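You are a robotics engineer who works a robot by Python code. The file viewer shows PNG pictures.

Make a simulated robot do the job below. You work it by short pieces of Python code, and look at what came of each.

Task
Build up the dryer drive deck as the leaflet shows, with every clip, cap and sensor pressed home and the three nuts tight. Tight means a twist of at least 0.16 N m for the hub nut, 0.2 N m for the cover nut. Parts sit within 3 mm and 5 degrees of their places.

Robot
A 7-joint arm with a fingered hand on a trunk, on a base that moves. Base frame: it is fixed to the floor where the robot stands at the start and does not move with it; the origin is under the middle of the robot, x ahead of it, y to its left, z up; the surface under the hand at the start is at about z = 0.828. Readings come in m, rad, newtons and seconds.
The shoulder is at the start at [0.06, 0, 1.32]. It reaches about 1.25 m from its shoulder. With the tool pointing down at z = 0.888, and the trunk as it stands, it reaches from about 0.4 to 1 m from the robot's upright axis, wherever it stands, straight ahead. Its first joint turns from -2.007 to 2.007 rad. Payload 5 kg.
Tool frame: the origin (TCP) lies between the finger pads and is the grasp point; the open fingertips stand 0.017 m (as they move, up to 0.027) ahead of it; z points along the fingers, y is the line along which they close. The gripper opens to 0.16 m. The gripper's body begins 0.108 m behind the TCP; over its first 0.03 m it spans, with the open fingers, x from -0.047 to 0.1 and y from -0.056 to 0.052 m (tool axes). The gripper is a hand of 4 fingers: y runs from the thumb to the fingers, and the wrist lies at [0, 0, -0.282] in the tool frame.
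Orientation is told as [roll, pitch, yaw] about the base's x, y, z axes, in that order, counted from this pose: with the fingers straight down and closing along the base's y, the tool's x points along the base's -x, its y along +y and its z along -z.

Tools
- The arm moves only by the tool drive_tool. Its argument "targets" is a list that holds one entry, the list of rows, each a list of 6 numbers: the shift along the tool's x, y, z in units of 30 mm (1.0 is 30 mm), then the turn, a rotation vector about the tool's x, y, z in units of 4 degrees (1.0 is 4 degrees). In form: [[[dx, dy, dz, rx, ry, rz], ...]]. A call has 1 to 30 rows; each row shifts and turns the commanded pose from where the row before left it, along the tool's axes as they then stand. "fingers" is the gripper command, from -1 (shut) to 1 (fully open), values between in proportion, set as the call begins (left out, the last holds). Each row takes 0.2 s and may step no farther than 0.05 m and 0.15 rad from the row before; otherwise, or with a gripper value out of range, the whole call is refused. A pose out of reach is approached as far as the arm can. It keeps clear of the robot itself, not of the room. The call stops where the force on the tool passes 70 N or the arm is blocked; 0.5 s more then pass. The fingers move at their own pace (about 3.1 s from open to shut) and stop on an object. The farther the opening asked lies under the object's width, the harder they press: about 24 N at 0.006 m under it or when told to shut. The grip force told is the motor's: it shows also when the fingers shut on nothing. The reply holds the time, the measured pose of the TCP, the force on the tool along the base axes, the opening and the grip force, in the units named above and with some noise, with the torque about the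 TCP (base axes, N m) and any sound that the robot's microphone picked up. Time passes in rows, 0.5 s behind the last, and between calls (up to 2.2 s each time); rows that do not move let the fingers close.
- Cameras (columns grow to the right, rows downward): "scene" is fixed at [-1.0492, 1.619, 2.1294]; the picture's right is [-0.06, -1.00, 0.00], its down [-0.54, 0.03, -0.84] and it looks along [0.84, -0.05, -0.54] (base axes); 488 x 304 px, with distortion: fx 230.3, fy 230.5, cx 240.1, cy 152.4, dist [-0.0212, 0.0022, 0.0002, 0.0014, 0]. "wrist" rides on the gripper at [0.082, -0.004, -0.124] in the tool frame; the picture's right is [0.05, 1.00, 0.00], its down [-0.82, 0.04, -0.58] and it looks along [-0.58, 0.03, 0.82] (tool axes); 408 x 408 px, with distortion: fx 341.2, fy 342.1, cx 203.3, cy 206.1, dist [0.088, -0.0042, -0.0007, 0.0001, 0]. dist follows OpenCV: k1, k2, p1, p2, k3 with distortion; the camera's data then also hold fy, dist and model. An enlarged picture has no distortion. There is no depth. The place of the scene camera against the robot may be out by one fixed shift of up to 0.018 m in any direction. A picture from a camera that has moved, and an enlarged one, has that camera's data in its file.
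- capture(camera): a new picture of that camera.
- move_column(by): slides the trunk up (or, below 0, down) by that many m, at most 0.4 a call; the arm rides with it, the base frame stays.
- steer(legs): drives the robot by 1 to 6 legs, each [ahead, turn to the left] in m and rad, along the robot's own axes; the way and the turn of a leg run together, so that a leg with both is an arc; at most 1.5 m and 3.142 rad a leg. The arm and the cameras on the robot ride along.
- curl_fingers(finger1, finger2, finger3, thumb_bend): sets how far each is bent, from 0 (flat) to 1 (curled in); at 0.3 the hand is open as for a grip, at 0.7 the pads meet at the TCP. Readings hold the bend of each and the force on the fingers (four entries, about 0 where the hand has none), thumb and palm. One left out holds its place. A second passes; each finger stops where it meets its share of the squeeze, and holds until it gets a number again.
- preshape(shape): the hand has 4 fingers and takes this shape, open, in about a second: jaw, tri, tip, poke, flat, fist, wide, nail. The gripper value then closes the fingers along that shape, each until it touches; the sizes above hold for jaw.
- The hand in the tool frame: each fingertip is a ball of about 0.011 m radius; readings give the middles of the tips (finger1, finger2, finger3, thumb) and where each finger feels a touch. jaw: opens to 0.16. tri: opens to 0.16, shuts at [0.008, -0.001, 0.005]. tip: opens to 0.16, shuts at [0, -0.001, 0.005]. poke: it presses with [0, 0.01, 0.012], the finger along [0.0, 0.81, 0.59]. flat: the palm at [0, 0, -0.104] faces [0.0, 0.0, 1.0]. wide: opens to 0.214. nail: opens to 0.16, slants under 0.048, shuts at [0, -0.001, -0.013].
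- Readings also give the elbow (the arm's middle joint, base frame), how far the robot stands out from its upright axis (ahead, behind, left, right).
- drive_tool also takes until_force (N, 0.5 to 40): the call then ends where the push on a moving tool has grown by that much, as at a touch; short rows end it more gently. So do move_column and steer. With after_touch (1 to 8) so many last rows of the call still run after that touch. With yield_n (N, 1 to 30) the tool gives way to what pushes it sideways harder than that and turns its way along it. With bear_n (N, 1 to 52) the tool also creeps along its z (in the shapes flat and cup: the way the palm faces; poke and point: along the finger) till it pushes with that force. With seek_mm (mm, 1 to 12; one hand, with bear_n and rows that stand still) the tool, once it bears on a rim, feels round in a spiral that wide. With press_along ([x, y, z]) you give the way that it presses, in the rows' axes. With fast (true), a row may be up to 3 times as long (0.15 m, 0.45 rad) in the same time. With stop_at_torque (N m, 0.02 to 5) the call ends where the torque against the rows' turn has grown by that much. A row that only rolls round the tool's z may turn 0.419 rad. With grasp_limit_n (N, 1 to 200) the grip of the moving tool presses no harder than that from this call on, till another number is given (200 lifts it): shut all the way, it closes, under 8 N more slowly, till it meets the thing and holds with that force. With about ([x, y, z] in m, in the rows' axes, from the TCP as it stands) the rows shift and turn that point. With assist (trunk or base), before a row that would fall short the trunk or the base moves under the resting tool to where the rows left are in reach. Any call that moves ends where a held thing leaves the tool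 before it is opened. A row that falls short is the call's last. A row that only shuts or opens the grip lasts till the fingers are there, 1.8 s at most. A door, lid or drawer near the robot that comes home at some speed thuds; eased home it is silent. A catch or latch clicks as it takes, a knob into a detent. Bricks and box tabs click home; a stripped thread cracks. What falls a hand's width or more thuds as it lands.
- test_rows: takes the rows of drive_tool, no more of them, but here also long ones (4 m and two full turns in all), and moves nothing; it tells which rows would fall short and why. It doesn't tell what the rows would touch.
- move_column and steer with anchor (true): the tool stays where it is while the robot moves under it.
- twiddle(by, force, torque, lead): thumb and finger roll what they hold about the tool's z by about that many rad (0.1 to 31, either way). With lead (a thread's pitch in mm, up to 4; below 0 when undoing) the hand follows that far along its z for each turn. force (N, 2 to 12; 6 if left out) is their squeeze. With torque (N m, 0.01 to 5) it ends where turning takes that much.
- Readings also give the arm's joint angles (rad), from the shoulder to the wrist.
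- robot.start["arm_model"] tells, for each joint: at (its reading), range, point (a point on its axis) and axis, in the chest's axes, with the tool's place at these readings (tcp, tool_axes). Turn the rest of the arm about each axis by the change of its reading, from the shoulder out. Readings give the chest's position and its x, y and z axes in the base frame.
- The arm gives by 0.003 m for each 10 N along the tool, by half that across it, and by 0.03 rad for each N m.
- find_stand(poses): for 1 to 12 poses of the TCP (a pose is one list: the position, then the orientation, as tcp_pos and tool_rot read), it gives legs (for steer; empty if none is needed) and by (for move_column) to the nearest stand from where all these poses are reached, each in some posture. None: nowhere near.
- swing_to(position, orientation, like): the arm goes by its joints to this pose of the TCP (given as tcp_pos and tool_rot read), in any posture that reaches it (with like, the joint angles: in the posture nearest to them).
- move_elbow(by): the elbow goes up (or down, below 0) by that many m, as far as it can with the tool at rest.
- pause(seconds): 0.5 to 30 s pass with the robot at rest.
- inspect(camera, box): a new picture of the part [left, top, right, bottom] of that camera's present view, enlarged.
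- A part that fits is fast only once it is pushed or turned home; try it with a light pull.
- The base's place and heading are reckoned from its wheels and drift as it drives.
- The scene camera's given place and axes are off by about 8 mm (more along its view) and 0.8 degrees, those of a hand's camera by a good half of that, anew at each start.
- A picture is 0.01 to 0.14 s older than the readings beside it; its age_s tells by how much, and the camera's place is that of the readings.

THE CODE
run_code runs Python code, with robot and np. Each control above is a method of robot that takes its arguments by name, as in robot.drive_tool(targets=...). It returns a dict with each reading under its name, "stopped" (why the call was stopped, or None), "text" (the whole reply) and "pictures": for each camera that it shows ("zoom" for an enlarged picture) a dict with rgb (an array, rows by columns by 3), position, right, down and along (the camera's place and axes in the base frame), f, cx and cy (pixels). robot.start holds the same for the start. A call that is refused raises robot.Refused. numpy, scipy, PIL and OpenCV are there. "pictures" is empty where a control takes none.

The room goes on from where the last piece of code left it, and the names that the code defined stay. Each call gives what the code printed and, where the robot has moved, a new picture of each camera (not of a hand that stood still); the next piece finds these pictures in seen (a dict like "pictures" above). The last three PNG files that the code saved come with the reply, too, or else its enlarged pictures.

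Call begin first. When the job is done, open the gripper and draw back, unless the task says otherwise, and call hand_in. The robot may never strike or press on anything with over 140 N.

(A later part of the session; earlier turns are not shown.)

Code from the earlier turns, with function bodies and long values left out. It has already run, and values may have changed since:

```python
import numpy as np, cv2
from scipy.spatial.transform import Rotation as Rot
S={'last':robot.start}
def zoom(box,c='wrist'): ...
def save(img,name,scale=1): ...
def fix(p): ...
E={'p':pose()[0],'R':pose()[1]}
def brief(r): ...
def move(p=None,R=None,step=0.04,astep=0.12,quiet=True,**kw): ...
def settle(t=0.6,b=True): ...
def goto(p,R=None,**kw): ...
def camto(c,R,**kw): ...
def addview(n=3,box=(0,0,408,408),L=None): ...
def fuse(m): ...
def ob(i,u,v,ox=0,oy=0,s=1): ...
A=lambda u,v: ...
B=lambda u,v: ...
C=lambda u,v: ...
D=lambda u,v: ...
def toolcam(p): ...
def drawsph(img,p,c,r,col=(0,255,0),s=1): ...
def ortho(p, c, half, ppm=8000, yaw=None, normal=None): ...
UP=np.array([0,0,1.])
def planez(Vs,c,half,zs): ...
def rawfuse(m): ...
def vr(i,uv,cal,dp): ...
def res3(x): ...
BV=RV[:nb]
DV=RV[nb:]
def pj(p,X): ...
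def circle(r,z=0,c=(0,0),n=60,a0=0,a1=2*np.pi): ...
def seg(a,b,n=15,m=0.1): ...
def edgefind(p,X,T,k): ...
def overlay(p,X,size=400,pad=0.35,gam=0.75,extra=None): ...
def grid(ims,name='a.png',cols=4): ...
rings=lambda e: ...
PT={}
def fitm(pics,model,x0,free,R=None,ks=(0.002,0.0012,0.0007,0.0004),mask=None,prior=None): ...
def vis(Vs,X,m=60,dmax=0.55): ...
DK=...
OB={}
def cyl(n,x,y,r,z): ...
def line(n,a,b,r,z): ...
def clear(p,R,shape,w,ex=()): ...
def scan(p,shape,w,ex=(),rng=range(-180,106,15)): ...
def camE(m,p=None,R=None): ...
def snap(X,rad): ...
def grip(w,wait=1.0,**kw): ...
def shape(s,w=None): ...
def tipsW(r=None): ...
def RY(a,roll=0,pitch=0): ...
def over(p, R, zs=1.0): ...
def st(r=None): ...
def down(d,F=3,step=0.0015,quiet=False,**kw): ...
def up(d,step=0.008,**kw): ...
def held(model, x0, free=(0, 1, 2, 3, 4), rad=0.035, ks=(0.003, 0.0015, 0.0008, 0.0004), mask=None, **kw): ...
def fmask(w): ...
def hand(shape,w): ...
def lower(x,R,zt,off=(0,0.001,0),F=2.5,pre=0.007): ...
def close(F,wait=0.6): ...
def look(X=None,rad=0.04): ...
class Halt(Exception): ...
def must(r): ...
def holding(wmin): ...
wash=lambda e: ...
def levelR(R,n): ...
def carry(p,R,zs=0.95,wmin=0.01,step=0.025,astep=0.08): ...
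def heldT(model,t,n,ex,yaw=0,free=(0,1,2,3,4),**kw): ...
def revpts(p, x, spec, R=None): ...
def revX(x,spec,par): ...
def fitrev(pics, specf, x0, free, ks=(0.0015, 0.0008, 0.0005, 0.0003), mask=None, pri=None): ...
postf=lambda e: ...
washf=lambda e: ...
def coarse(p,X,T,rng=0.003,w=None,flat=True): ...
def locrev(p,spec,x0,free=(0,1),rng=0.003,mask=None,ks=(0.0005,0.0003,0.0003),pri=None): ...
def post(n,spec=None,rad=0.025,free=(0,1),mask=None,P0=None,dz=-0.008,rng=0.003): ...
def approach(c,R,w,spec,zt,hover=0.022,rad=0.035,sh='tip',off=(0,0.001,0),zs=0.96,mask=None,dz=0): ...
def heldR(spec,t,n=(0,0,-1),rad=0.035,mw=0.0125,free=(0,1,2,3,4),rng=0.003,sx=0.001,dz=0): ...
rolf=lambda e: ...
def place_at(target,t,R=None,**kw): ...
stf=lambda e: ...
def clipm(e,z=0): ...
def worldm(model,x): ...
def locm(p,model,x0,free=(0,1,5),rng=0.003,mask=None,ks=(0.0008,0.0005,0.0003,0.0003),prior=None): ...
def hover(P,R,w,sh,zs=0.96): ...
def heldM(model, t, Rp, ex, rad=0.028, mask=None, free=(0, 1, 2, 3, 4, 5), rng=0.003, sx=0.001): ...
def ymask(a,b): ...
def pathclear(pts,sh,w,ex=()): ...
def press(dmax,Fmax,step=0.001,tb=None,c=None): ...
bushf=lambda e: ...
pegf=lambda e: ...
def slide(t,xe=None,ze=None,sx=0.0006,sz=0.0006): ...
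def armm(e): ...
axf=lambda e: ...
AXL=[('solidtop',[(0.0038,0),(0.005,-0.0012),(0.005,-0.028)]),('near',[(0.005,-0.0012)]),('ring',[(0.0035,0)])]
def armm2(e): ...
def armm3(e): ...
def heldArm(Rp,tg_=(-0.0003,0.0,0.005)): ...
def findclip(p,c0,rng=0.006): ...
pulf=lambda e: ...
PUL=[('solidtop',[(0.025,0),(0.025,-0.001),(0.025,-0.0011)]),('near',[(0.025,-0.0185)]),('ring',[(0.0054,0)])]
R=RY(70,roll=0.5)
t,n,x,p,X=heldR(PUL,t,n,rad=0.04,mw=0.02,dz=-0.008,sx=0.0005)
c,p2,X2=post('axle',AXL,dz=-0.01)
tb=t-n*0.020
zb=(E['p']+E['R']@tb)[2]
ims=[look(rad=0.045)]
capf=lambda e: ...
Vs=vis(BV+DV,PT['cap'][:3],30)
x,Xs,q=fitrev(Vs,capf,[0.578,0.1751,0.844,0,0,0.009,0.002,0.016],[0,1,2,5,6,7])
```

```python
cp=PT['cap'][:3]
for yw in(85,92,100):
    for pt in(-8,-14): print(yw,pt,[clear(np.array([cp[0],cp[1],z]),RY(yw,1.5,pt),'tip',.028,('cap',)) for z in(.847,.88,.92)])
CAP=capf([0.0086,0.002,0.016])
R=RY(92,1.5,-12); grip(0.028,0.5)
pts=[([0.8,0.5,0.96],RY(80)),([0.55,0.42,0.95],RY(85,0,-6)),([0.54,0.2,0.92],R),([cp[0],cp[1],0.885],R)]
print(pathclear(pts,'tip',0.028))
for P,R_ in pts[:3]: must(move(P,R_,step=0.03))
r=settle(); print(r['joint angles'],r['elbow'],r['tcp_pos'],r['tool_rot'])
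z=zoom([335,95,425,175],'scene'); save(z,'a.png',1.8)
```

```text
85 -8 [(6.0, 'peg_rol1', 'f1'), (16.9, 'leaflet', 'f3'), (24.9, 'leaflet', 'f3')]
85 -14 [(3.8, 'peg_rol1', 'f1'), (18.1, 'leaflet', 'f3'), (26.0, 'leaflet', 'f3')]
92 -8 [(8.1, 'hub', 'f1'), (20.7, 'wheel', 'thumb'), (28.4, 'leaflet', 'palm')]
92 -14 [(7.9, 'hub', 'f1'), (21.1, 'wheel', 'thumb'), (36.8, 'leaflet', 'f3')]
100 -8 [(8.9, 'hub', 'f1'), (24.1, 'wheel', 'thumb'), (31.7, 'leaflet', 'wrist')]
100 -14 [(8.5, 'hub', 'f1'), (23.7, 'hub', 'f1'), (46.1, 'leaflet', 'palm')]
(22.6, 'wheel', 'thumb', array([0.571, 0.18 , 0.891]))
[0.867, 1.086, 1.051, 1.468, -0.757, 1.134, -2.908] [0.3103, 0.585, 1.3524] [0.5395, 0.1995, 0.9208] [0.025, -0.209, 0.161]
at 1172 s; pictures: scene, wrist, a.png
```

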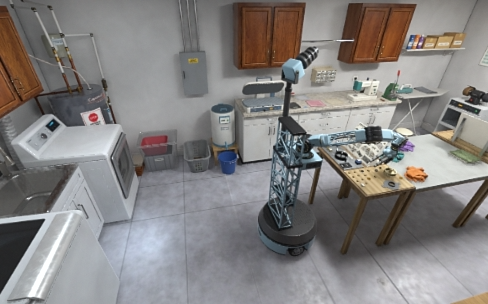

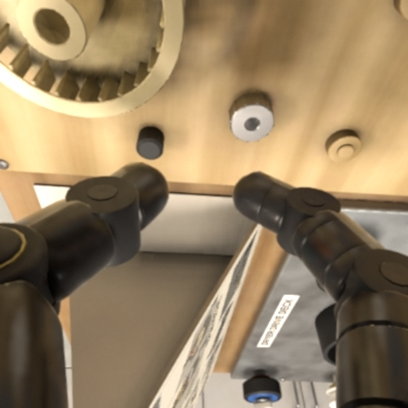

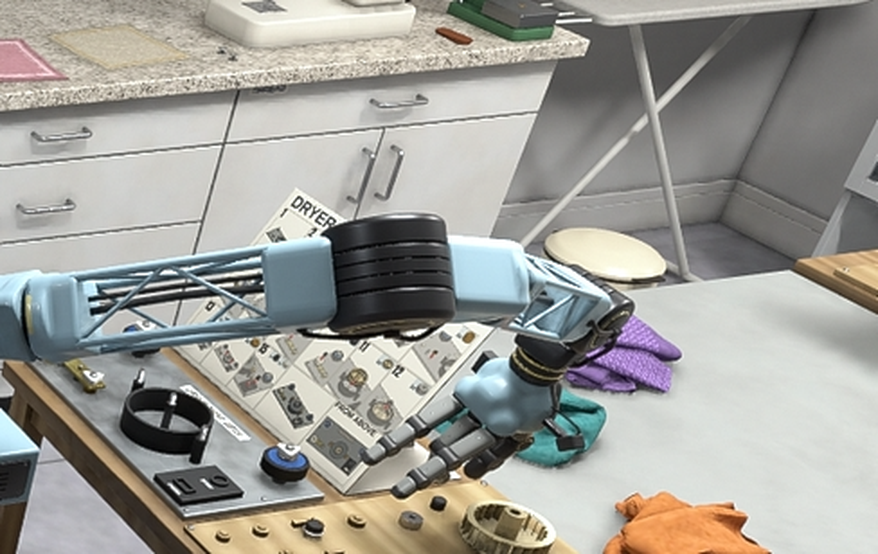

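```python
R=RY(92,1.0,-8); tp=np.array([0,-0.001,0.005]); G=np.array([cp[0],cp[1],0.8425])
must(goto(G-R@tp+[0,0,0.035],R,step=0.012))
p=snap(cp-[0,0,0.006],0.022); x,X,q=locrev(p,CAP,cp); print((x[:3]-cp)*1000,q,S['last']['joint angles']); ims=[overlay(p,X,408,0.3)]
if q[0]<0.5: grid(ims); raise Halt('fit')
G[:2]=x[:2]; P=G-R@tp; must(move([P[0],P[1],E['p'][2]])); must(down(0.027,3,step=0.003,quiet=True)); r=down(0.011,2,step=0.0008,quiet=True); st(); print(tipsW()[[1,3]])
ims.append(look(x[:3],0.03)); grid(ims)
```

```text
[ 0.2037672  -0.50892392  0.        ] (0.79, 67) [0.752, 1.124, 0.995, 1.426, -0.838, 1.103, -2.824]
t 1180.0 pos [0.5764, 0.1757, 0.8481] rot [0.02, -0.138, 0.161] F [0.6, -0.9, -1.2] T [0.01, 0.01, -0.01] w 0.0285 g 0.0 STOP stopped in row 11: the force on the tool changed by as much as was asked; the commanded pose now lies on the row's line, as far along as the tool got
   > stopped in row 11: the force on the tool changed by as much as was asked; the commanded pose now lies on the row's line, as far along as the tool got
  w 0.0285 g 0.0 ff [0.0, 0.0, 0.0, 0.0, 0.0, 0.1] tips [0.0002, 0.0244, 0.0066] [-0.0001, -0.0261, 0.004] F [0.6, -0.9, -1.2] touch None tcp [0.5764, 0.1757, 0.8481]
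[[0.57306969 0.19999317 0.84195909]
 [0.5813382  0.15013645 0.84370237]]
at 1180 s; pictures: scene, wrist, a.png
```

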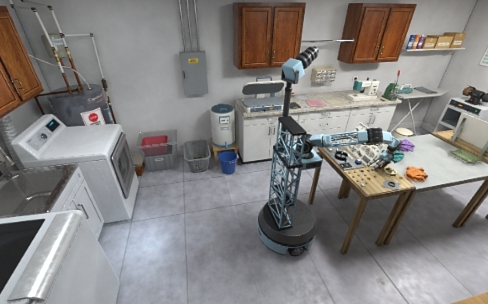

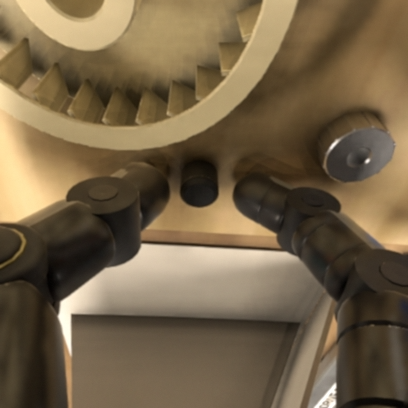

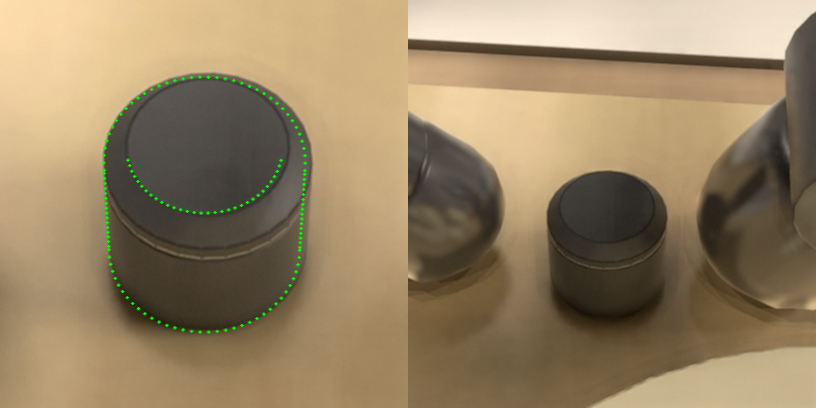

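```python
r=down(0.003,3,step=0.0004,quiet=True); st(); print(tipsW()[[1,3]])
CAP=[('solid',[(0.0067,0),(0.009,-0.0022),(0.009,-0.004),(0.0085,-0.0155),(0.008,-0.016)]),('ring',[(0.0067,0)])]
close(3.5,1.2); holding(0.008); must(up(0.005,0.001)); settle(3,False); st(); holding(0.008)
n0=R.T@UP; t0=R.T@(x[:3]-(E['p']-[0,0,0.005])); print(t0,n0)
t,n,x,p,X=heldR(CAP,t0,n0,rad=0.022,mw=0.0065,dz=-0.006,sx=0.0004); grid([overlay(p,X,500,0.4)])
```

```text
t 1181.3 pos [0.5772, 0.1756, 0.8473] rot [0.017, -0.139, 0.164] F [-0.7, -1.0, 1.7] T [-0.06, 0.0, 0.0] w 0.0276 g 0.0 STOP stopped in row 4: the force on the tool changed by as much as was asked; the commanded pose now lies on the row's line, as far along as the tool got
   > touch: [-, -, -, [0.0082, -0.0297, 0.0192]]
   > stopped in row 4: the force on the tool changed by as much as was asked; the commanded pose now lies on the row's line, as far along as the tool got
  w 0.0276 g 0.0 ff [0.0, 0.0, 0.0, 0.1, 1.9, 0.1] tips [0.0002, 0.0244, 0.0066] [-0.0001, -0.0261, 0.004] F [-0.7, -1.0, 1.7] touch [None, None, None, [0.0082, -0.0297, 0.0192]] tcp [0.5772, 0.1756, 0.8473]
[[0.57386969 0.19989317 0.84115909]
 [0.5821382  0.15003645 0.84290237]]
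  w 0.0134 g 3.5 ff [0.0, 3.7, 0.0, 0.1, 5.7, 0.1] tips [0.0003, 0.0178, 0.0064] [-0.0003, -0.0192, 0.0037] F [0.23, -0.65, 2.36] touch [None, [0.0006, 0.0095, 0.007], None, [0.0035, -0.0136, 0.0106]] tcp [0.5773, 0.1755, 0.8474]
  w 0.0128 g 4.2 ff [0.0, 3.8, 0.0, 0.1, 3.7, 0.1] tips [0.0003, 0.0178, 0.0064] [-0.0003, -0.0192, 0.0037] F [0.16, 0.02, -0.04] touch [None, [-0.0003, 0.0103, 0.007], None, [0.0008, -0.0086, 0.0057]] tcp [0.5773, 0.1758, 0.8541]
[-0.00030504 -0.00094626  0.00310737] [-0.1391731   0.01728256 -0.99011725]
  held at [2.3  0.23 2.36] normal(tool) [-0.135 -0.    -0.991] tilt deg 7.8 (0.93, 59)
at 1189 s; pictures: scene, wrist, a.png
```

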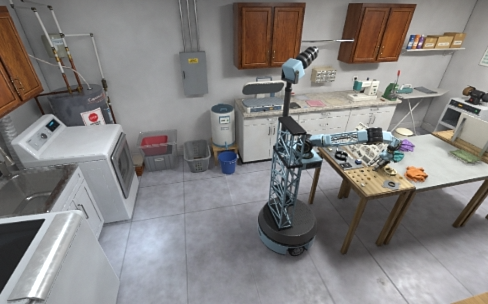

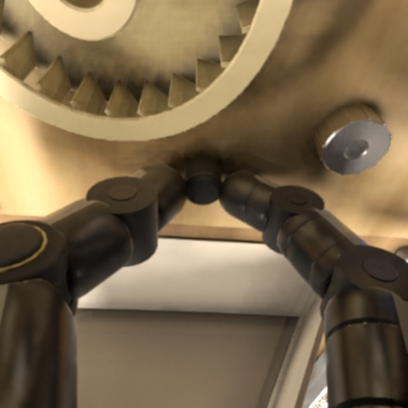

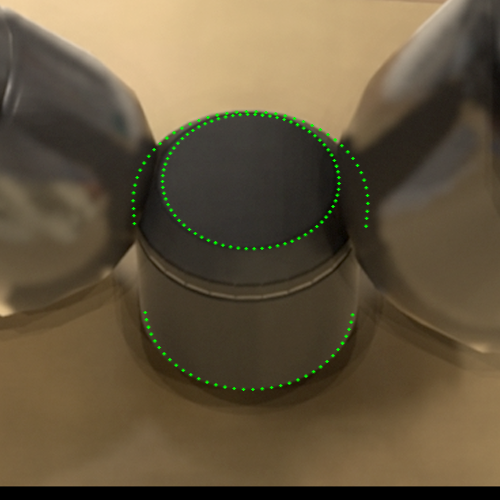

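```python
t=slide(t,0.0,0.004); print(t); OB.pop('cap')
must(up(0.035,0.008)); holding(0.008)
R=levelR(RY(70,1.0,-8),n)
pts=[([0.545,0.20,0.905],E['R']),([0.55,0.42,0.93],R),([0.8,0.50,0.95],R),([*DK['axle'][:2],0.945],R)]
pc=pathclear(pts,'tip',0.015); print(pc)
if pc[0]<8: raise Halt('path')
for P,R_ in pts: must(move(P,R_,step=0.02,astep=0.08)); holding(0.008)
settle(); st()
t,n,x,p,X=heldR(CAP,t,n,rad=0.022,mw=0.0065,dz=-0.006,sx=0.0004); t=slide(t,0.0,0.004); print(t); ims=[overlay(p,X,408,0.4)]
AXL2=[('solidtop',[(0.0035,0),(0.005,-0.0015),(0.005,-0.012)]),('near',[(0.005,-0.0015)]),('ring',[(0.0035,0)])]
c,p2,X2=post('axle',AXL2,dz=-0.004,rad=0.015); ims.append(overlay(p2,X2,408,0.3))
tb=t-n*0.016
must(place_at(c+[0,0,0.003],tb,levelR(R,n),step=0.01)); holding(0.008); ims.append(look(c,0.025))
r=down(0.010,3,step=0.0005); st(); print('bottom rel. top',(E['p']+E['R']@tb-c)*1000); ims.append(look(c,0.025)); grid(ims)
```

```text
[0.00087985 0.00031605 0.0045641 ]
(22.8, 'wheel', 'thumb', array([0.568, 0.182, 0.892]))
  w 0.0127 g 3.4 ff [0.1, 3.7, 0.0, 0.0, 3.4, 0.0] tips [0.0003, 0.0178, 0.0064] [-0.0003, -0.0192, 0.0037] F [0.06, -0.02, 0.27] touch [None, [-0.0002, 0.0094, 0.006], None, [0.0009, -0.0082, 0.0075]] tcp [0.986, 0.5372, 0.9455]
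  held at [1.93 0.49 3.24] normal(tool) [-0.124  0.022 -0.992] tilt deg 7.2 (0.93, 60)
[0.00102408 0.00054883 0.00465496]
   axle off [ 0.48 -0.47  0.  ] (0.95, 122)
t 1206.2 pos [0.9863, 0.5355, 0.9014] rot [0.021, -0.13, -0.218] F [0.4, 1.2, -0.5] T [0.0, -0.02, -0.01] w 0.0122 g 3.8  
   > touch: [-, [0.0, 0.0095, 0.0075], -, [0.0009, -0.0074, 0.0079]]
  w 0.0122 g 3.8 ff [0.0, 3.8, 0.0, 0.0, 3.4, 0.1] tips [0.0003, 0.0178, 0.0064] [-0.0003, -0.0192, 0.0037] F [0.4, 1.2, -0.5] touch [None, [0.0, 0.0095, 0.0075], None, [0.0009, -0.0074, 0.0079]] tcp [0.9863, 0.5355, 0.9014]
bottom rel. top [ 2.22044605e-13  0.00000000e+00 -7.00000000e+00]
at 1206 s; pictures: scene, wrist, a.png
```

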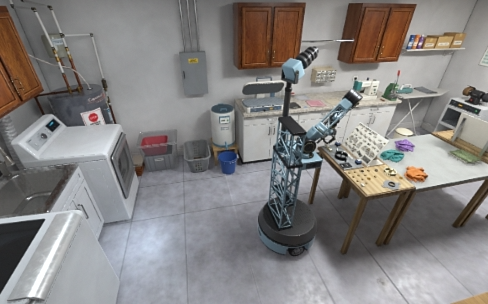

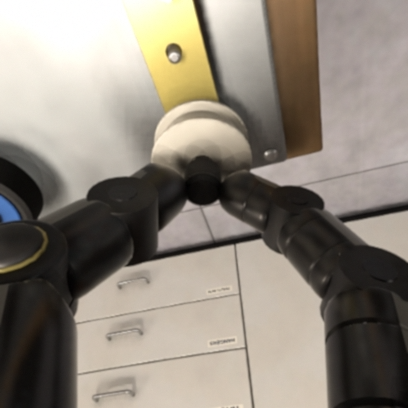

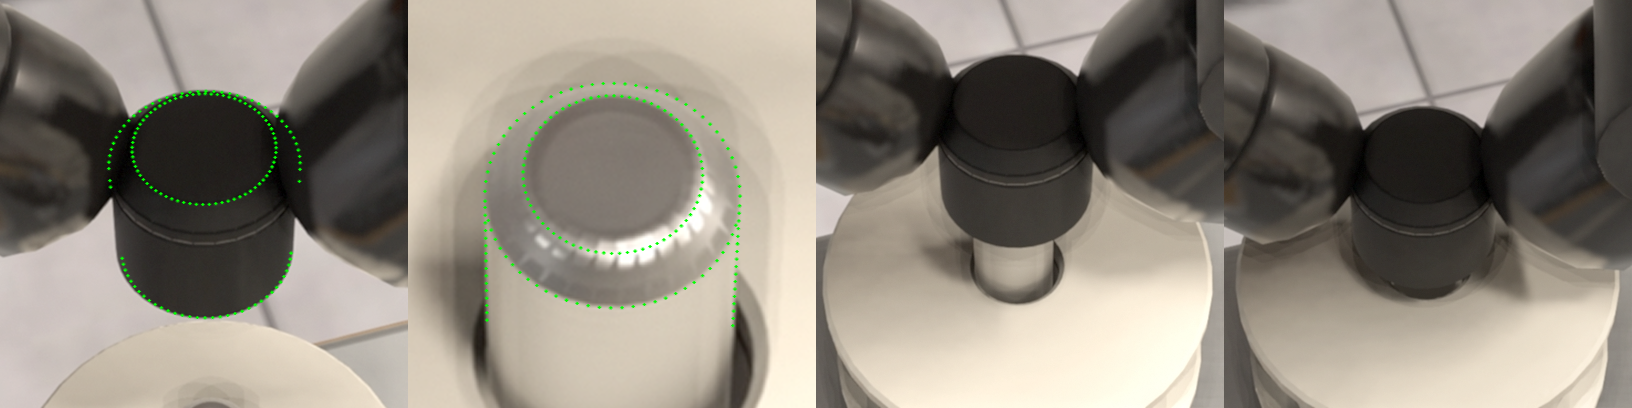

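```python
sn=press(0.010,4.5); st(); print(sn); grid([look(c,0.025)])
```

```text
cmd z 0.9007 tcp z 0.8995 F [0.43, -0.39, 0.21] w 0.0122 g 3.6 [] 
   cmd z 0.8997 tcp z 0.8997 F [0.53, -0.05, -0.22] w 0.0122 g 3.6 [] 
   cmd z 0.8987 tcp z 0.8994 F [1.33, -0.29, 0.13] w 0.0123 g 3.1 [] 
   cmd z 0.8977 tcp z 0.8977 F [0.94, 0.0, 0.57] w 0.0123 g 3.1 [] 
   cmd z 0.8967 tcp z 0.8975 F [2.02, -0.18, 1.82] w 0.0122 g 3.2 [] 
   cmd z 0.8957 tcp z 0.8966 F [1.12, 0.01, 1.96] w 0.0131 g 2.7 [] 
   cmd z 0.8947 tcp z 0.8962 F [1.99, 0.29, 2.36] w 0.0137 g 2.8 [] 
   cmd z 0.8937 tcp z 0.8953 F [0.9, 0.24, 4.26] w 0.0138 g 3.2 [] 
   cmd z 0.8927 tcp z 0.8951 F [2.71, -0.22, 5.47] w 0.0137 g 2.9 [] 
  w 0.0137 g 2.9 ff [0.0, 5.2, 0.0, 0.0, 5.6, 0.1] tips [0.0003, 0.0178, 0.0064] [-0.0003, -0.0192, 0.0037] F [2.71, -0.22, 5.47] touch [None, [0.0004, 0.0095, 0.006], None, [0.0021, -0.0111, 0.0082]] tcp [0.9855, 0.5352, 0.8951]
False
at 1215 s; pictures: scene, wrist, a.png
```

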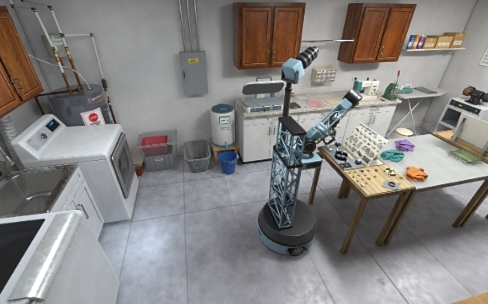

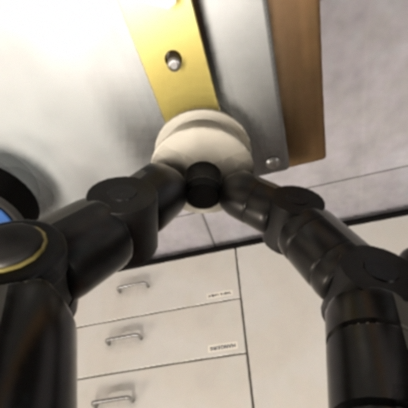

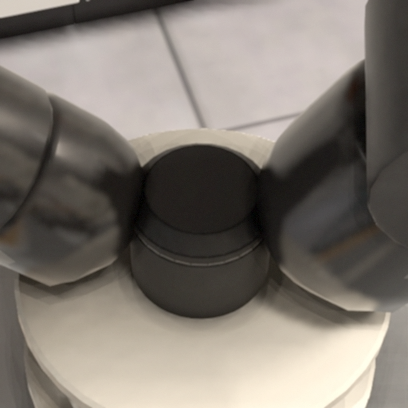

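```python
up(0.002,0.001); grip(0.028,1.0); must(up(0.035,0.01)); goto([c[0],c[1],0.93],RY(70))
p=snap(c-[0,0,0.003],0.022); x,X,q=locrev(p,CAP,[c[0],c[1],0.891],rng=0.004); print(x[:3]-c,q); ims=[overlay(p,X,408,0.5)]
grip(0.001,2.0,grasp_limit_n=24); st()
R=E['R']; P=np.array([c[0],c[1],0.915])-R@[0,-0.0005,0]; must(move(P)); r=down(0.016,2.5,step=0.0007,quiet=True); st(); ims.append(look(c,0.025))
sn=press(0.012,14); st(); ims.append(look(c,0.025)); grid(ims)
```

```text
[ 0.00188436 -0.00052412  0.003     ] (0.89, 98)
  w 0.0 g 23.8 ff [0.0, 0.1, 0.0, 0.0, 0.0, 0.0] tips [0.0002, 0.009, 0.0066] [0.0003, -0.0087, 0.0041] F [-0.02, -0.01, -0.1] touch None tcp [0.9859, 0.5364, 0.9303]
t 1228.9 pos [0.9877, 0.5363, 0.9096] rot [0.001, 0.003, -0.216] F [-0.3, 0.6, 0.7] T [0.01, -0.01, -0.02] w 0.0 g 23.3 STOP stopped in row 10: the force on the tool changed by as much as was asked; the commanded pose now lies on the row's line, as far along as the tool got
   > stopped in row 10: the force on the tool changed by as much as was asked; the commanded pose now lies on the row's line, as far along as the tool got
  w 0.0 g 23.3 ff [0.0, 0.1, 0.0, 0.0, 0.0, 0.1] tips [-0.0004, 0.0077, 0.006] [0.0003, -0.0087, 0.0041] F [-0.3, 0.6, 0.7] touch None tcp [0.9877, 0.5363, 0.9096]
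   cmd z 0.9086 tcp z 0.9094 F [0.36, 0.16, 1.68] w 0.0 g 24.0 [] 
   cmd z 0.9076 tcp z 0.9089 F [-0.28, 0.11, 2.79] w 0.0 g 23.9 [] 
   cmd z 0.9066 tcp z 0.9081 F [-0.66, 0.47, 5.4] w 0.0 g 23.9 [] 
   cmd z 0.9056 tcp z 0.9081 F [-0.69, 0.28, 5.61] w 0.0 g 23.0 [] 
   cmd z 0.9046 tcp z 0.9080 F [-0.71, 0.07, 8.0] w 0.0 g 24.5 ['heard: snap'] 
   cmd z 0.9036 tcp z 0.9080 F [-1.12, 1.28, 11.12] w 0.0 g 23.8 [] 
   cmd z 0.9026 tcp z 0.9078 F [-1.33, 0.78, 13.4] w 0.0 g 24.0 [] 
   cmd z 0.9016 tcp z 0.9077 F [-1.84, 1.49, 16.44] w 0.0 g 24.3 [] 
  w 0.0 g 24.3 ff [0.0, 0.0, 0.1, 0.1, 0.0, 0.1] tips [-0.0004, 0.0077, 0.006] [0.0003, -0.0087, 0.0041] F [-1.84, 1.49, 16.44] touch None tcp [0.9854, 0.5363, 0.9077]
at 1236 s; pictures: scene, wrist, a.png
```

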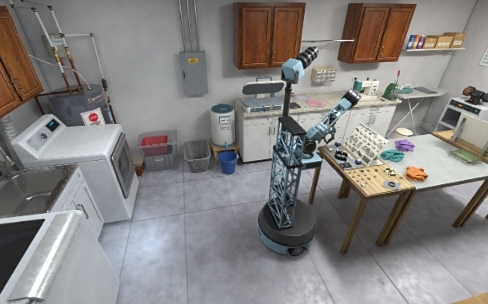

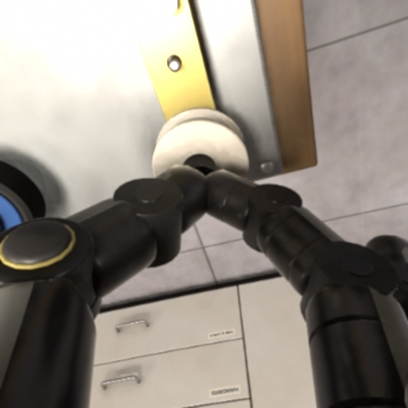

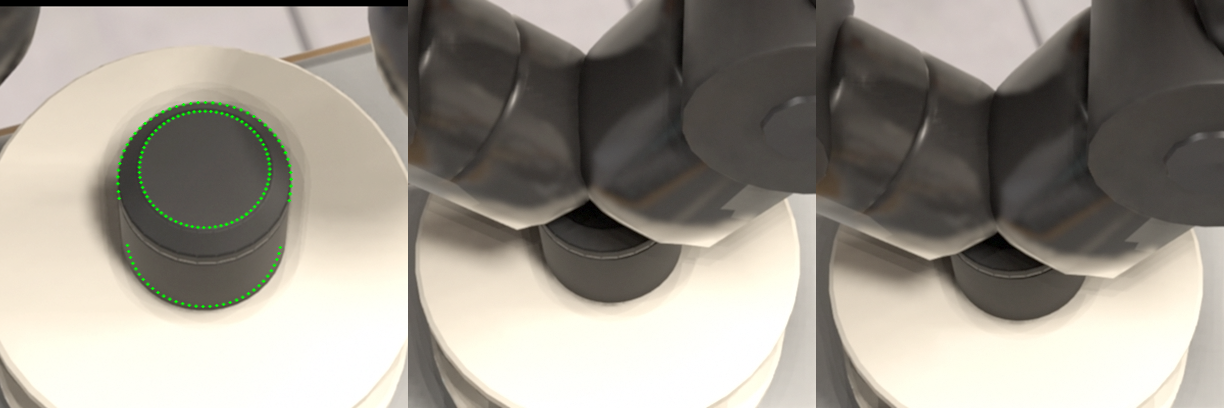

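```python
up(0.008,0.002); must(up(0.04,0.012)); grip(0.04,1.0); settle(); ims=[look(c,0.035)]; cyl('Daxle',*DK['pad'][:2],.009,.892)
shf=lambda e:[('solidtop',[(e[0]-0.0009,0),(e[0],-0.0009),(e[0],e[1]+0.003)]),('near',[(e[2],e[1])]),('solidbot',[(e[2],e[1]-0.002),(e[2],e[1]-0.0021),(e[2],-0.05)]),('near',[(e[3],e[4])]),('ring',[(e[0]-0.0009,0)])]
Vs=vis(DV,DK['shaft'],60,0.45); x,Xs,q=fitrev(Vs,shf,[*DK['shaft'],0,0,0.004,-0.016,0.006,0.009,-0.063],[0,1,2,5,6,7,8,9]); print(x.round(4),q); ims.append(overlay(Vs[0],Xs[0],408,0.1)); ims.append(overlay(Vs[-1],Xs[-1],408,0.1)); grid(ims)
wx,wy=PT['wheel'][:2]; OB['wheel']=[(wx+.048*np.cos(a),wy+.048*np.sin(a),.004,.861) for a in np.linspace(0,6.28,60)]
scan([wx,wy,.873],'tip',.036,(),range(-180,106,15))
scan([*DK['shaft'][:2],.882],'tip',.036,('Dshaft',),range(-120,106,15))
```

```text
[ 0.7876  0.4661  0.899   0.      0.      0.0039 -0.0153  0.0059  0.0083
 -0.0636] (0.54, 1280)
-180:2.3 wheel/thumb | -165:2.3 wheel/thumb | -150:2.3 wheel/thumb | -135:2.3 wheel/thumb | -120:2.3 wheel/thumb | -105:2.4 wheel/thumb | -90:2.3 wheel/thumb | -75:2.3 wheel/thumb | -60:2.3 wheel/thumb | -45:2.3 wheel/thumb | -30:2.3 wheel/thumb | -15:2.3 wheel/thumb | 0:2.3 wheel/thumb | 15:2.3 wheel/thumb | 30:2.3 wheel/thumb | 45:2.3 wheel/thumb | 60:2.3 wheel/thumb | 75:2.3 wheel/thumb | 90:2.4 wheel/thumb | 105:2.3 wheel/thumb
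-120:10.2 housing/f2 | -105:10.2 housing/f2 | -90:10.2 housing/f2 | -75:10.2 housing/f2 | -60:10.2 housing/f2 | -45:10.2 housing/f2 | -30:10.2 housing/f2 | -15:5.0 DstudL/f1 | 0:10.2 housing/f2 | 15:5.0 DstudL/f3 | 30:10.2 housing/f2 | 45:10.2 housing/f2 | 60:10.2 housing/f2 | 75:10.2 housing/f2 | 90:10.2 housing/f2 | 105:10.2 housing/f2
at 1241 s; pictures: scene, wrist, a.png
```

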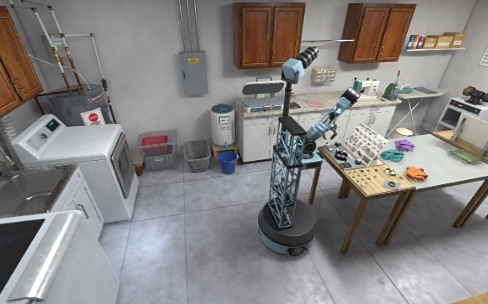

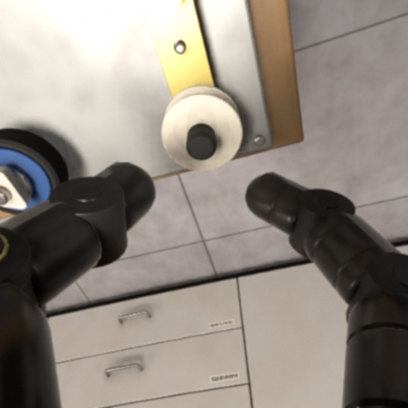

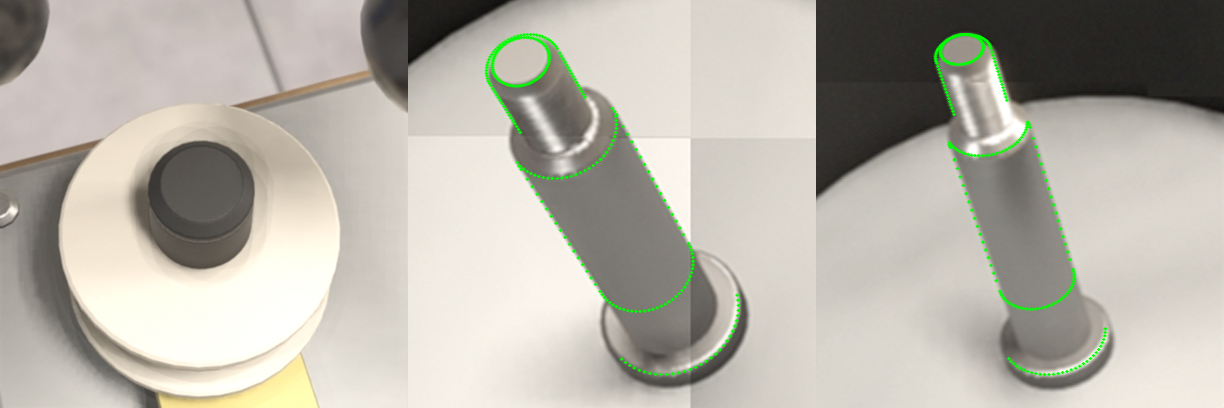

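```python
WH=[('solidtop',[(0.0124,0),(0.013,-0.0006),(0.013,-0.03)]),('near',[(0.0126,-0.0002)]),('ring',[(0.0065,0)])]
move([0.8,0.5,0.97],RY(60)); move([0.52,0.40,0.97],RY(60))
R=RY(60,roll=1.0); x,p,X,q=approach([wx,wy,0.876],R,0.036,WH,0.873,hover=0.04,rad=0.03,dz=-0.008,zs=0.95)
ims=[overlay(p,X,408,0.2)]
if q[0]<0.5: grid(ims); raise Halt('fit')
must(lower(x,R,0.873)); close(12,1.0); holding(0.015)
must(up(0.006,0.002)); must(up(0.03,0.008)); settle(1.0); st(); holding(0.015)
whf=lambda e:WH[1:]+[('far',[(0.013,-0.0006)]),('ring',[(e[0],e[1])]),('ring',[(e[2],e[1])]),('near',[(e[0],-0.048)])]
t0=np.array([0,-0.0005,-0.003]);c_=E['p']+E['R']@t0; p=snap(c_-[0,0,0.02],0.075)
x,Xs,q=fitrev([p],whf,[*c_,0,0,0.052,-0.016,0.043],[0,1,3,4,5,6,7],ks=(0.003,0.0015,0.0008,0.0004),mask=fmask(0.035)); print(x.round(4),q,E['R'].T@(x[:3]-E['p'])); ims.append(overlay(p,Xs[0],408,0.1)); grid(ims)
```

```text
off [ 1.79 -1.87  0.  ] (0.91, 103) w 0.036 q [0.661, 1.038, 0.78, 1.276, -0.728, 1.127, -2.423]
  w 0.036 g 0.0 ff [0.0, 0.0, 0.0, 0.1, 0.1, 0.1] tips [-0.0001, 0.027, 0.0069] [-0.0001, -0.03, 0.0042] F [0.2, -0.3, 0.6] touch None tcp [0.5008, 0.1335, 0.8733]
  w 0.0217 g 11.9 ff [0.1, 9.9, 0.0, 0.0, 10.1, 0.0] tips [0.0004, 0.0197, 0.0066] [-0.0011, -0.0237, 0.0043] F [-0.02, -0.41, -0.21] touch [None, [0.0012, 0.0121, 0.0062], None, [-0.0011, -0.0139, 0.0043]] tcp [0.5008, 0.1333, 0.8728]
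  w 0.0217 g 12.2 ff [0.0, 10.0, 0.1, 0.1, 10.0, 0.0] tips [0.0004, 0.0197, 0.0066] [-0.0011, -0.0237, 0.0043] F [-0.1, -0.02, -0.51] touch [None, [0.0007, 0.012, 0.0063], None, [-0.0009, -0.0141, 0.0035]] tcp [0.5004, 0.1324, 0.908]
[ 5.025e-01  1.303e-01  9.116e-01 -9.000e-03 -2.000e-04  5.270e-02
 -1.920e-02  4.340e-02] (0.45, 162) [-0.00087329 -0.00090605 -0.00300689]
at 1262 s; pictures: scene, wrist, a.png
```

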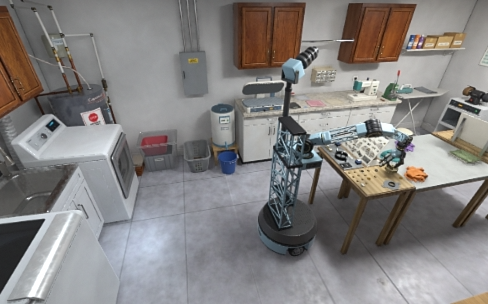

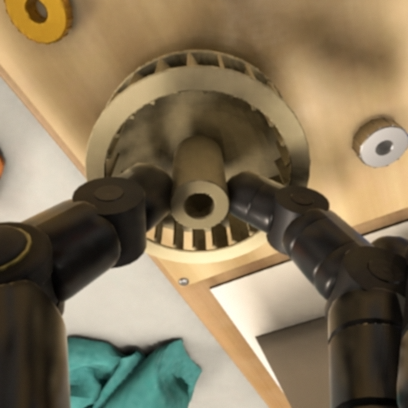

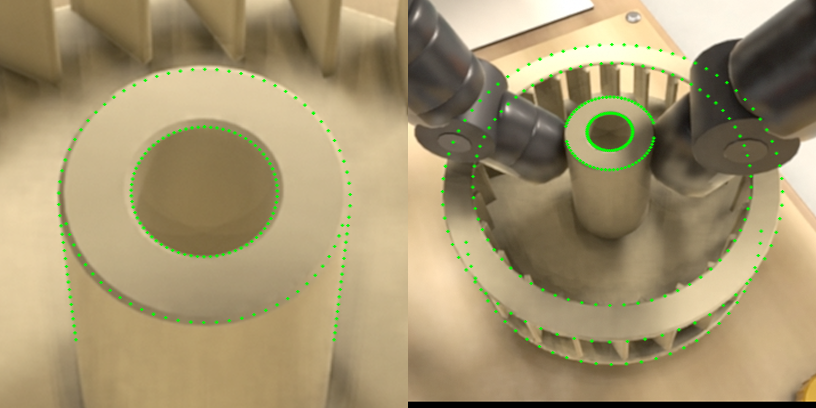

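```python
OB.pop('wheel'); WHL=whf(x[5:]); n=E['R'].T@UP; t=slide(E['R'].T@(x[:3]-E['p']),-0.0001,-0.003); tw0,nw0=E['R'].T@(x[:3]-E['p']),E['R'].T@Rot.from_rotvec([x[3],x[4],0]).apply(UP); print(t,n,nw0)
must(up(0.06,0.015)); must(move([0.50,0.42,0.97],step=0.03)); holding(0.015)
hd=-R[:,0]; must(move([0.70,0.48,0.975],step=0.03)); must(goto(DK['shaft']+hd*0.035+[0,0,0.085])); holding(0.015)
t2,n2,x,p,X=heldR(WHL,tw0,nw0,rad=0.075,mw=0.035,dz=-0.02,free=(0,1,3,4),rng=0.001); ims=[overlay(p,X,408,0.1)]
SH=[('solidtop',[(0.003,0),(0.004,-0.001),(0.004,-0.012)]),('near',[(0.006,-0.0153)]),('ring',[(0.003,0)]),('solidbot',[(0.006,-0.017),(0.006,-0.0171),(0.006,-0.04)])]
c,p2,X2=post('shaft',SH,dz=-0.012,rad=0.02); ims.append(overlay(p2,X2,408,0.1)); grid(ims)
```

```text
[-0.00062436 -0.00091653 -0.00336475] [-3.00097420e-04  1.76162144e-02 -9.99844777e-01] [ 0.00335181  0.02580195 -0.99966146]
  held at [-0.73 -0.76 -3.  ] normal(tool) [ 0.008  0.029 -1.   ] tilt deg 1.7 (0.46, 160)
   shaft off [-3.09 -1.57  0.  ] (0.85, 39)
at 1271 s; pictures: scene, wrist, a.png
```

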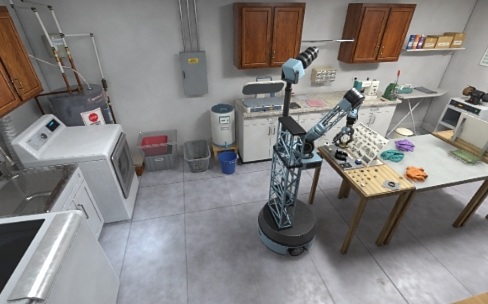

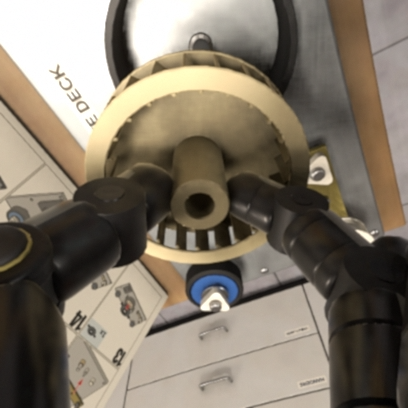

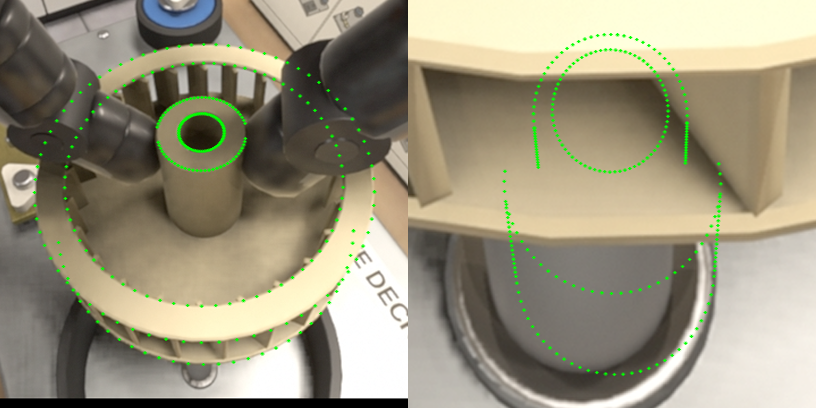

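```python
must(goto(DK['shaft']+hd*0.057+[0,0,0.085]))
SH=[('solidtop',[(0.003,0),(0.004,-0.001),(0.004,-0.012)]),('near',[(0.006,-0.0153)]),('ring',[(0.003,0)]),('near',[(0.009,-0.0635)])]
c,p2,X2=post('shaft',SH,dz=-0.025,rad=0.02); ims=[overlay(p2,X2,408,0.1)]
if np.linalg.norm(c-DK['shaft'])>0.003: grid(ims); raise Halt('fit')
n=n+(n2-nw0); n/=np.linalg.norm(n); tb=t-n*0.048; Rl=levelR(R,n)
must(place_at(c+[0,0,0.02],tb,Rl,step=0.02)); must(place_at(c+[0,0,0.003],tb,Rl,step=0.01))
r=down(0.028,4,step=0.001); st(); print('bottom rel. top',(E['p']+E['R']@tb-c)*1000); ims.append(look(rad=0.08)); grid(ims)
```

```text
shaft off [0.43 0.25 0.  ] (0.93, 142)
t 1281.0 pos [0.788, 0.4673, 0.9199] rot [0.018, -0.001, -0.396] F [0.5, 0.3, -0.1] T [0.02, 0.01, 0.0] w 0.0214 g 12.1  
   > touch: [-, [0.001, 0.0124, 0.0065], -, [-0.0015, -0.0136, 0.004]]
  w 0.0214 g 12.1 ff [0.1, 9.5, 0.0, 0.0, 9.5, 0.0] tips [0.0004, 0.0197, 0.0066] [-0.0011, -0.0237, 0.0043] F [0.5, 0.3, -0.1] touch [None, [0.001, 0.0124, 0.0065], None, [-0.0015, -0.0136, 0.004]] tcp [0.788, 0.4673, 0.9199]
bottom rel. top [-1.11022302e-13 -5.55111512e-14 -2.50000000e+01]
at 1281 s; pictures: scene, wrist, a.png
```

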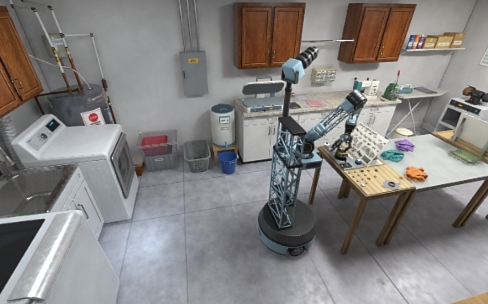

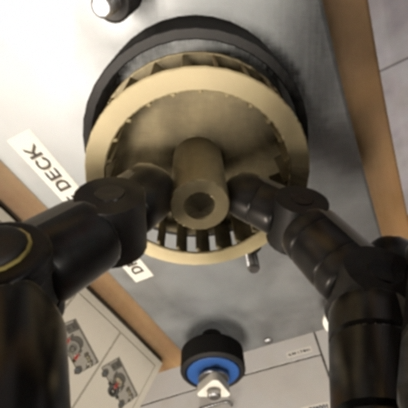

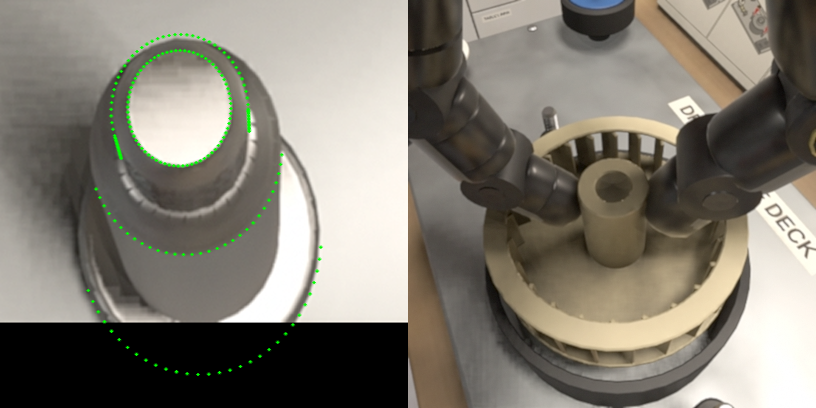

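```python
r=down(0.042,4,step=0.0015,quiet=True); st(); zb=(E['p']+E['R']@tb)[2]; print('bottom z',zb); ims=[look(rad=0.06)]
if zb>0.8385: grid(ims); raise Halt('high')
grip(0.036,1.0); must(up(0.05,0.012)); settle(); ims.append(look(c-[0,0,0.015],0.03)); cyl('Dshaft',*DK['shaft'][:2],.013,.885)
OB['Dwheel']=[(DK['shaft'][0]+.048*np.cos(a),DK['shaft'][1]+.048*np.sin(a),.004,.869) for a in np.linspace(0,6.28,60)]
scan([*PT['hub'][:2],.847],'tip',.036,('hub',),range(-180,106,15))
move([0.6,0.45,0.97],RY(30)); R=RY(60,0,-10); goto(PT['hub'][:3]+[0,0,0.035]+R@[0.01,0,0],R,step=0.03)
ph=snap(PT['hub'][:3]-[0,0,0.005],0.022); ims.append(look(PT['hub'][:3]-[0,0,0.005],0.022)); grid(ims)
```

```text
t 1285.2 pos [0.7881, 0.4679, 0.8952] rot [0.018, 0.0, -0.396] F [-0.1, -1.7, 0.4] T [-0.02, 0.0, 0.0] w 0.0211 g 12.4 STOP stopped in row 18: the force on the tool changed by as much as was asked; the commanded pose now lies on the row's line, as far along as the tool got
   > touch: [-, [0.0013, 0.0124, 0.0056], -, [-0.0011, -0.0142, 0.0037]]
   > stopped in row 18: the force on the tool changed by as much as was asked; the commanded pose now lies on the row's line, as far along as the tool got
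  w 0.0211 g 12.4 ff [0.1, 9.6, 0.1, 0.1, 11.1, 0.1] tips [0.0003, 0.0191, 0.0063] [-0.0011, -0.0237, 0.0043] F [-0.1, -1.7, 0.4] touch [None, [0.0013, 0.0124, 0.0056], None, [-0.0011, -0.0142, 0.0037]] tcp [0.7881, 0.4679, 0.8952]
bottom z 0.8505417130322849
Traceback (most recent call last):
  File "code134", line 3, in <module>
    if zb>0.8385: grid(ims); raise Halt('high')
                             ^^^^^^^^^^^^^^^^^^
Halt: high
at 1285 s; pictures: scene, wrist, a.png
```

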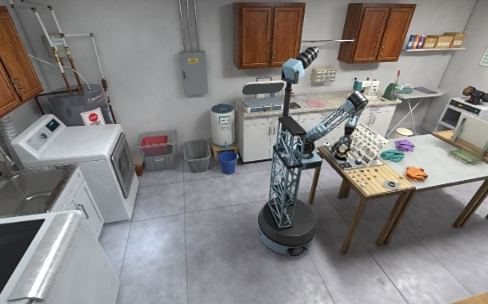

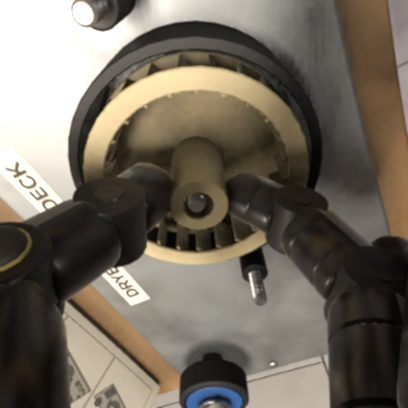

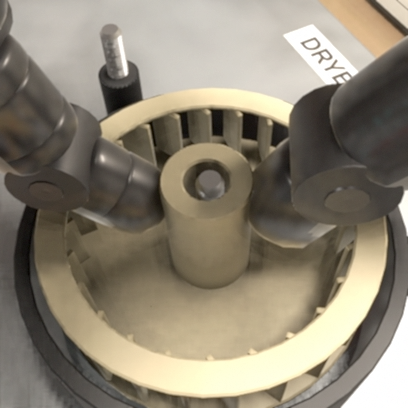

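```python
r=settle(0.6,False); st()
move(E['p']+[-0.0002,-0.0009,0]); r=settle(0.6,False); st()
r=down(0.018,5,step=0.001,quiet=True); r=settle(0.5,False); st(); zb=(E['p']+E['R']@tb)[2]; print('bottom z',zb); grid([look(rad=0.06)])
```

```text
w 0.021 g 11.9 ff [0.0, 9.0, 0.0, 0.0, 11.5, 0.0] tips [0.0003, 0.0191, 0.0063] [-0.0011, -0.0237, 0.0043] F [-0.58, -2.06, -1.26] touch [None, [0.0013, 0.0106, 0.0058], None, [-0.0017, -0.0138, 0.0037]] tcp [0.7881, 0.468, 0.8955]
  w 0.0211 g 12.2 ff [0.0, 10.1, 0.1, 0.0, 10.1, 0.0] tips [0.0003, 0.0191, 0.0063] [-0.0011, -0.0237, 0.0043] F [0.36, -0.28, -1.09] touch [None, [0.0009, 0.0117, 0.0061], None, [-0.0012, -0.0135, 0.0041]] tcp [0.7875, 0.468, 0.8962]
t 1291.5 pos [0.7878, 0.4672, 0.8797] rot [0.017, 0.0, -0.397] F [1.0, 0.5, 2.6] T [0.0, 0.01, -0.03] w 0.0216 g 12.4 STOP stopped in row 18: the force on the tool changed by as much as was asked; the commanded pose now lies on the row's line, as far along as the tool got
   > touch: [-, [0.0017, 0.011, 0.0067], -, [-0.0016, -0.0148, 0.004]]
   > stopped in row 18: the force on the tool changed by as much as was asked; the commanded pose now lies on the row's line, as far along as the tool got
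  w 0.0216 g 11.8 ff [0.0, 11.1, 0.0, 0.0, 11.1, 0.1] tips [0.0003, 0.0191, 0.0063] [-0.0011, -0.0237, 0.0043] F [0.74, -0.16, 1.7] touch [None, [0.0014, 0.0114, 0.0056], None, [-0.0009, -0.0145, 0.0043]] tcp [0.7878, 0.4672, 0.8797]
bottom z 0.8350417130322849
at 1292 s; pictures: scene, wrist, a.png
```

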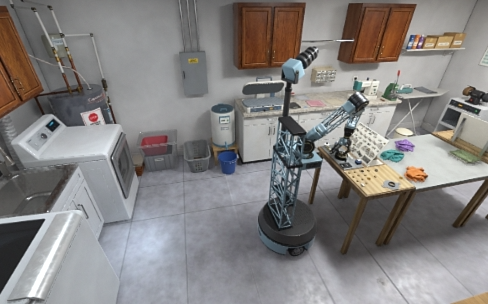

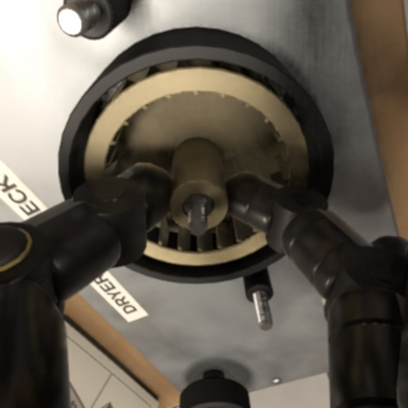

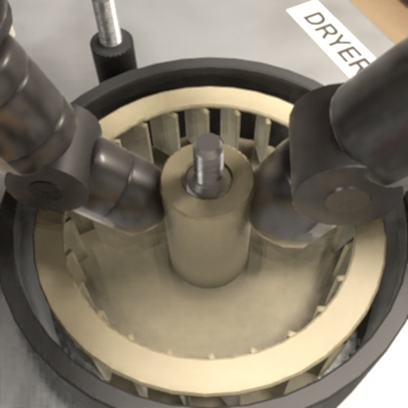

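```python
grip(0.036,1.0); must(up(0.05,0.012)); settle(); ims=[look(c-[0,0,0.012],0.025)]; cyl('Dshaft',*DK['shaft'][:2],.013,.884)
OB['Dwheel']=[(DK['shaft'][0]+.048*np.cos(a),DK['shaft'][1]+.048*np.sin(a),.004,.868) for a in np.linspace(0,6.28,60)]
scan([*PT['hub'][:2],.847],'tip',.036,('hub',),range(-180,106,15))
move([0.6,0.45,0.97],RY(30)); R=RY(60,0,-10); move([0.52,0.30,0.93],R); goto(PT['hub'][:3]+[0,0,0.035]+R@[0.01,0,0],R,step=0.03)
ph=snap(PT['hub'][:3]-[0,0,0.005],0.022); ims.append(look(PT['hub'][:3]-[0,0,0.005],0.022)); grid(ims)
```

```text
-180:9.4 leaflet/thumb | -165:11.7 leaflet/thumb | -150:20.0 leaflet/palm | -135:22.1 leaflet/palm | -120:3.0 leaflet/cam | -105:-17.3 leaflet/cam | -90:-1.9 leaflet/cam | -75:19.2 leaflet/cam | -60:21.1 leaflet/palm | -45:17.4 leaflet/f1 | -30:1.7 leaflet/f1 | -15:-10.1 leaflet/f1 | 0:-6.0 leaflet/f1 | 15:-1.5 leaflet/f3 | 30:-9.0 leaflet/f3 | 45:3.7 DpostR/f3 | 60:-1.5 DpostR/f3 | 75:-6.6 stat/f1 | 90:2.1 stat/f3 | 105:-3.9 stat/f3
at 1302 s; pictures: scene, wrist, a.png
```

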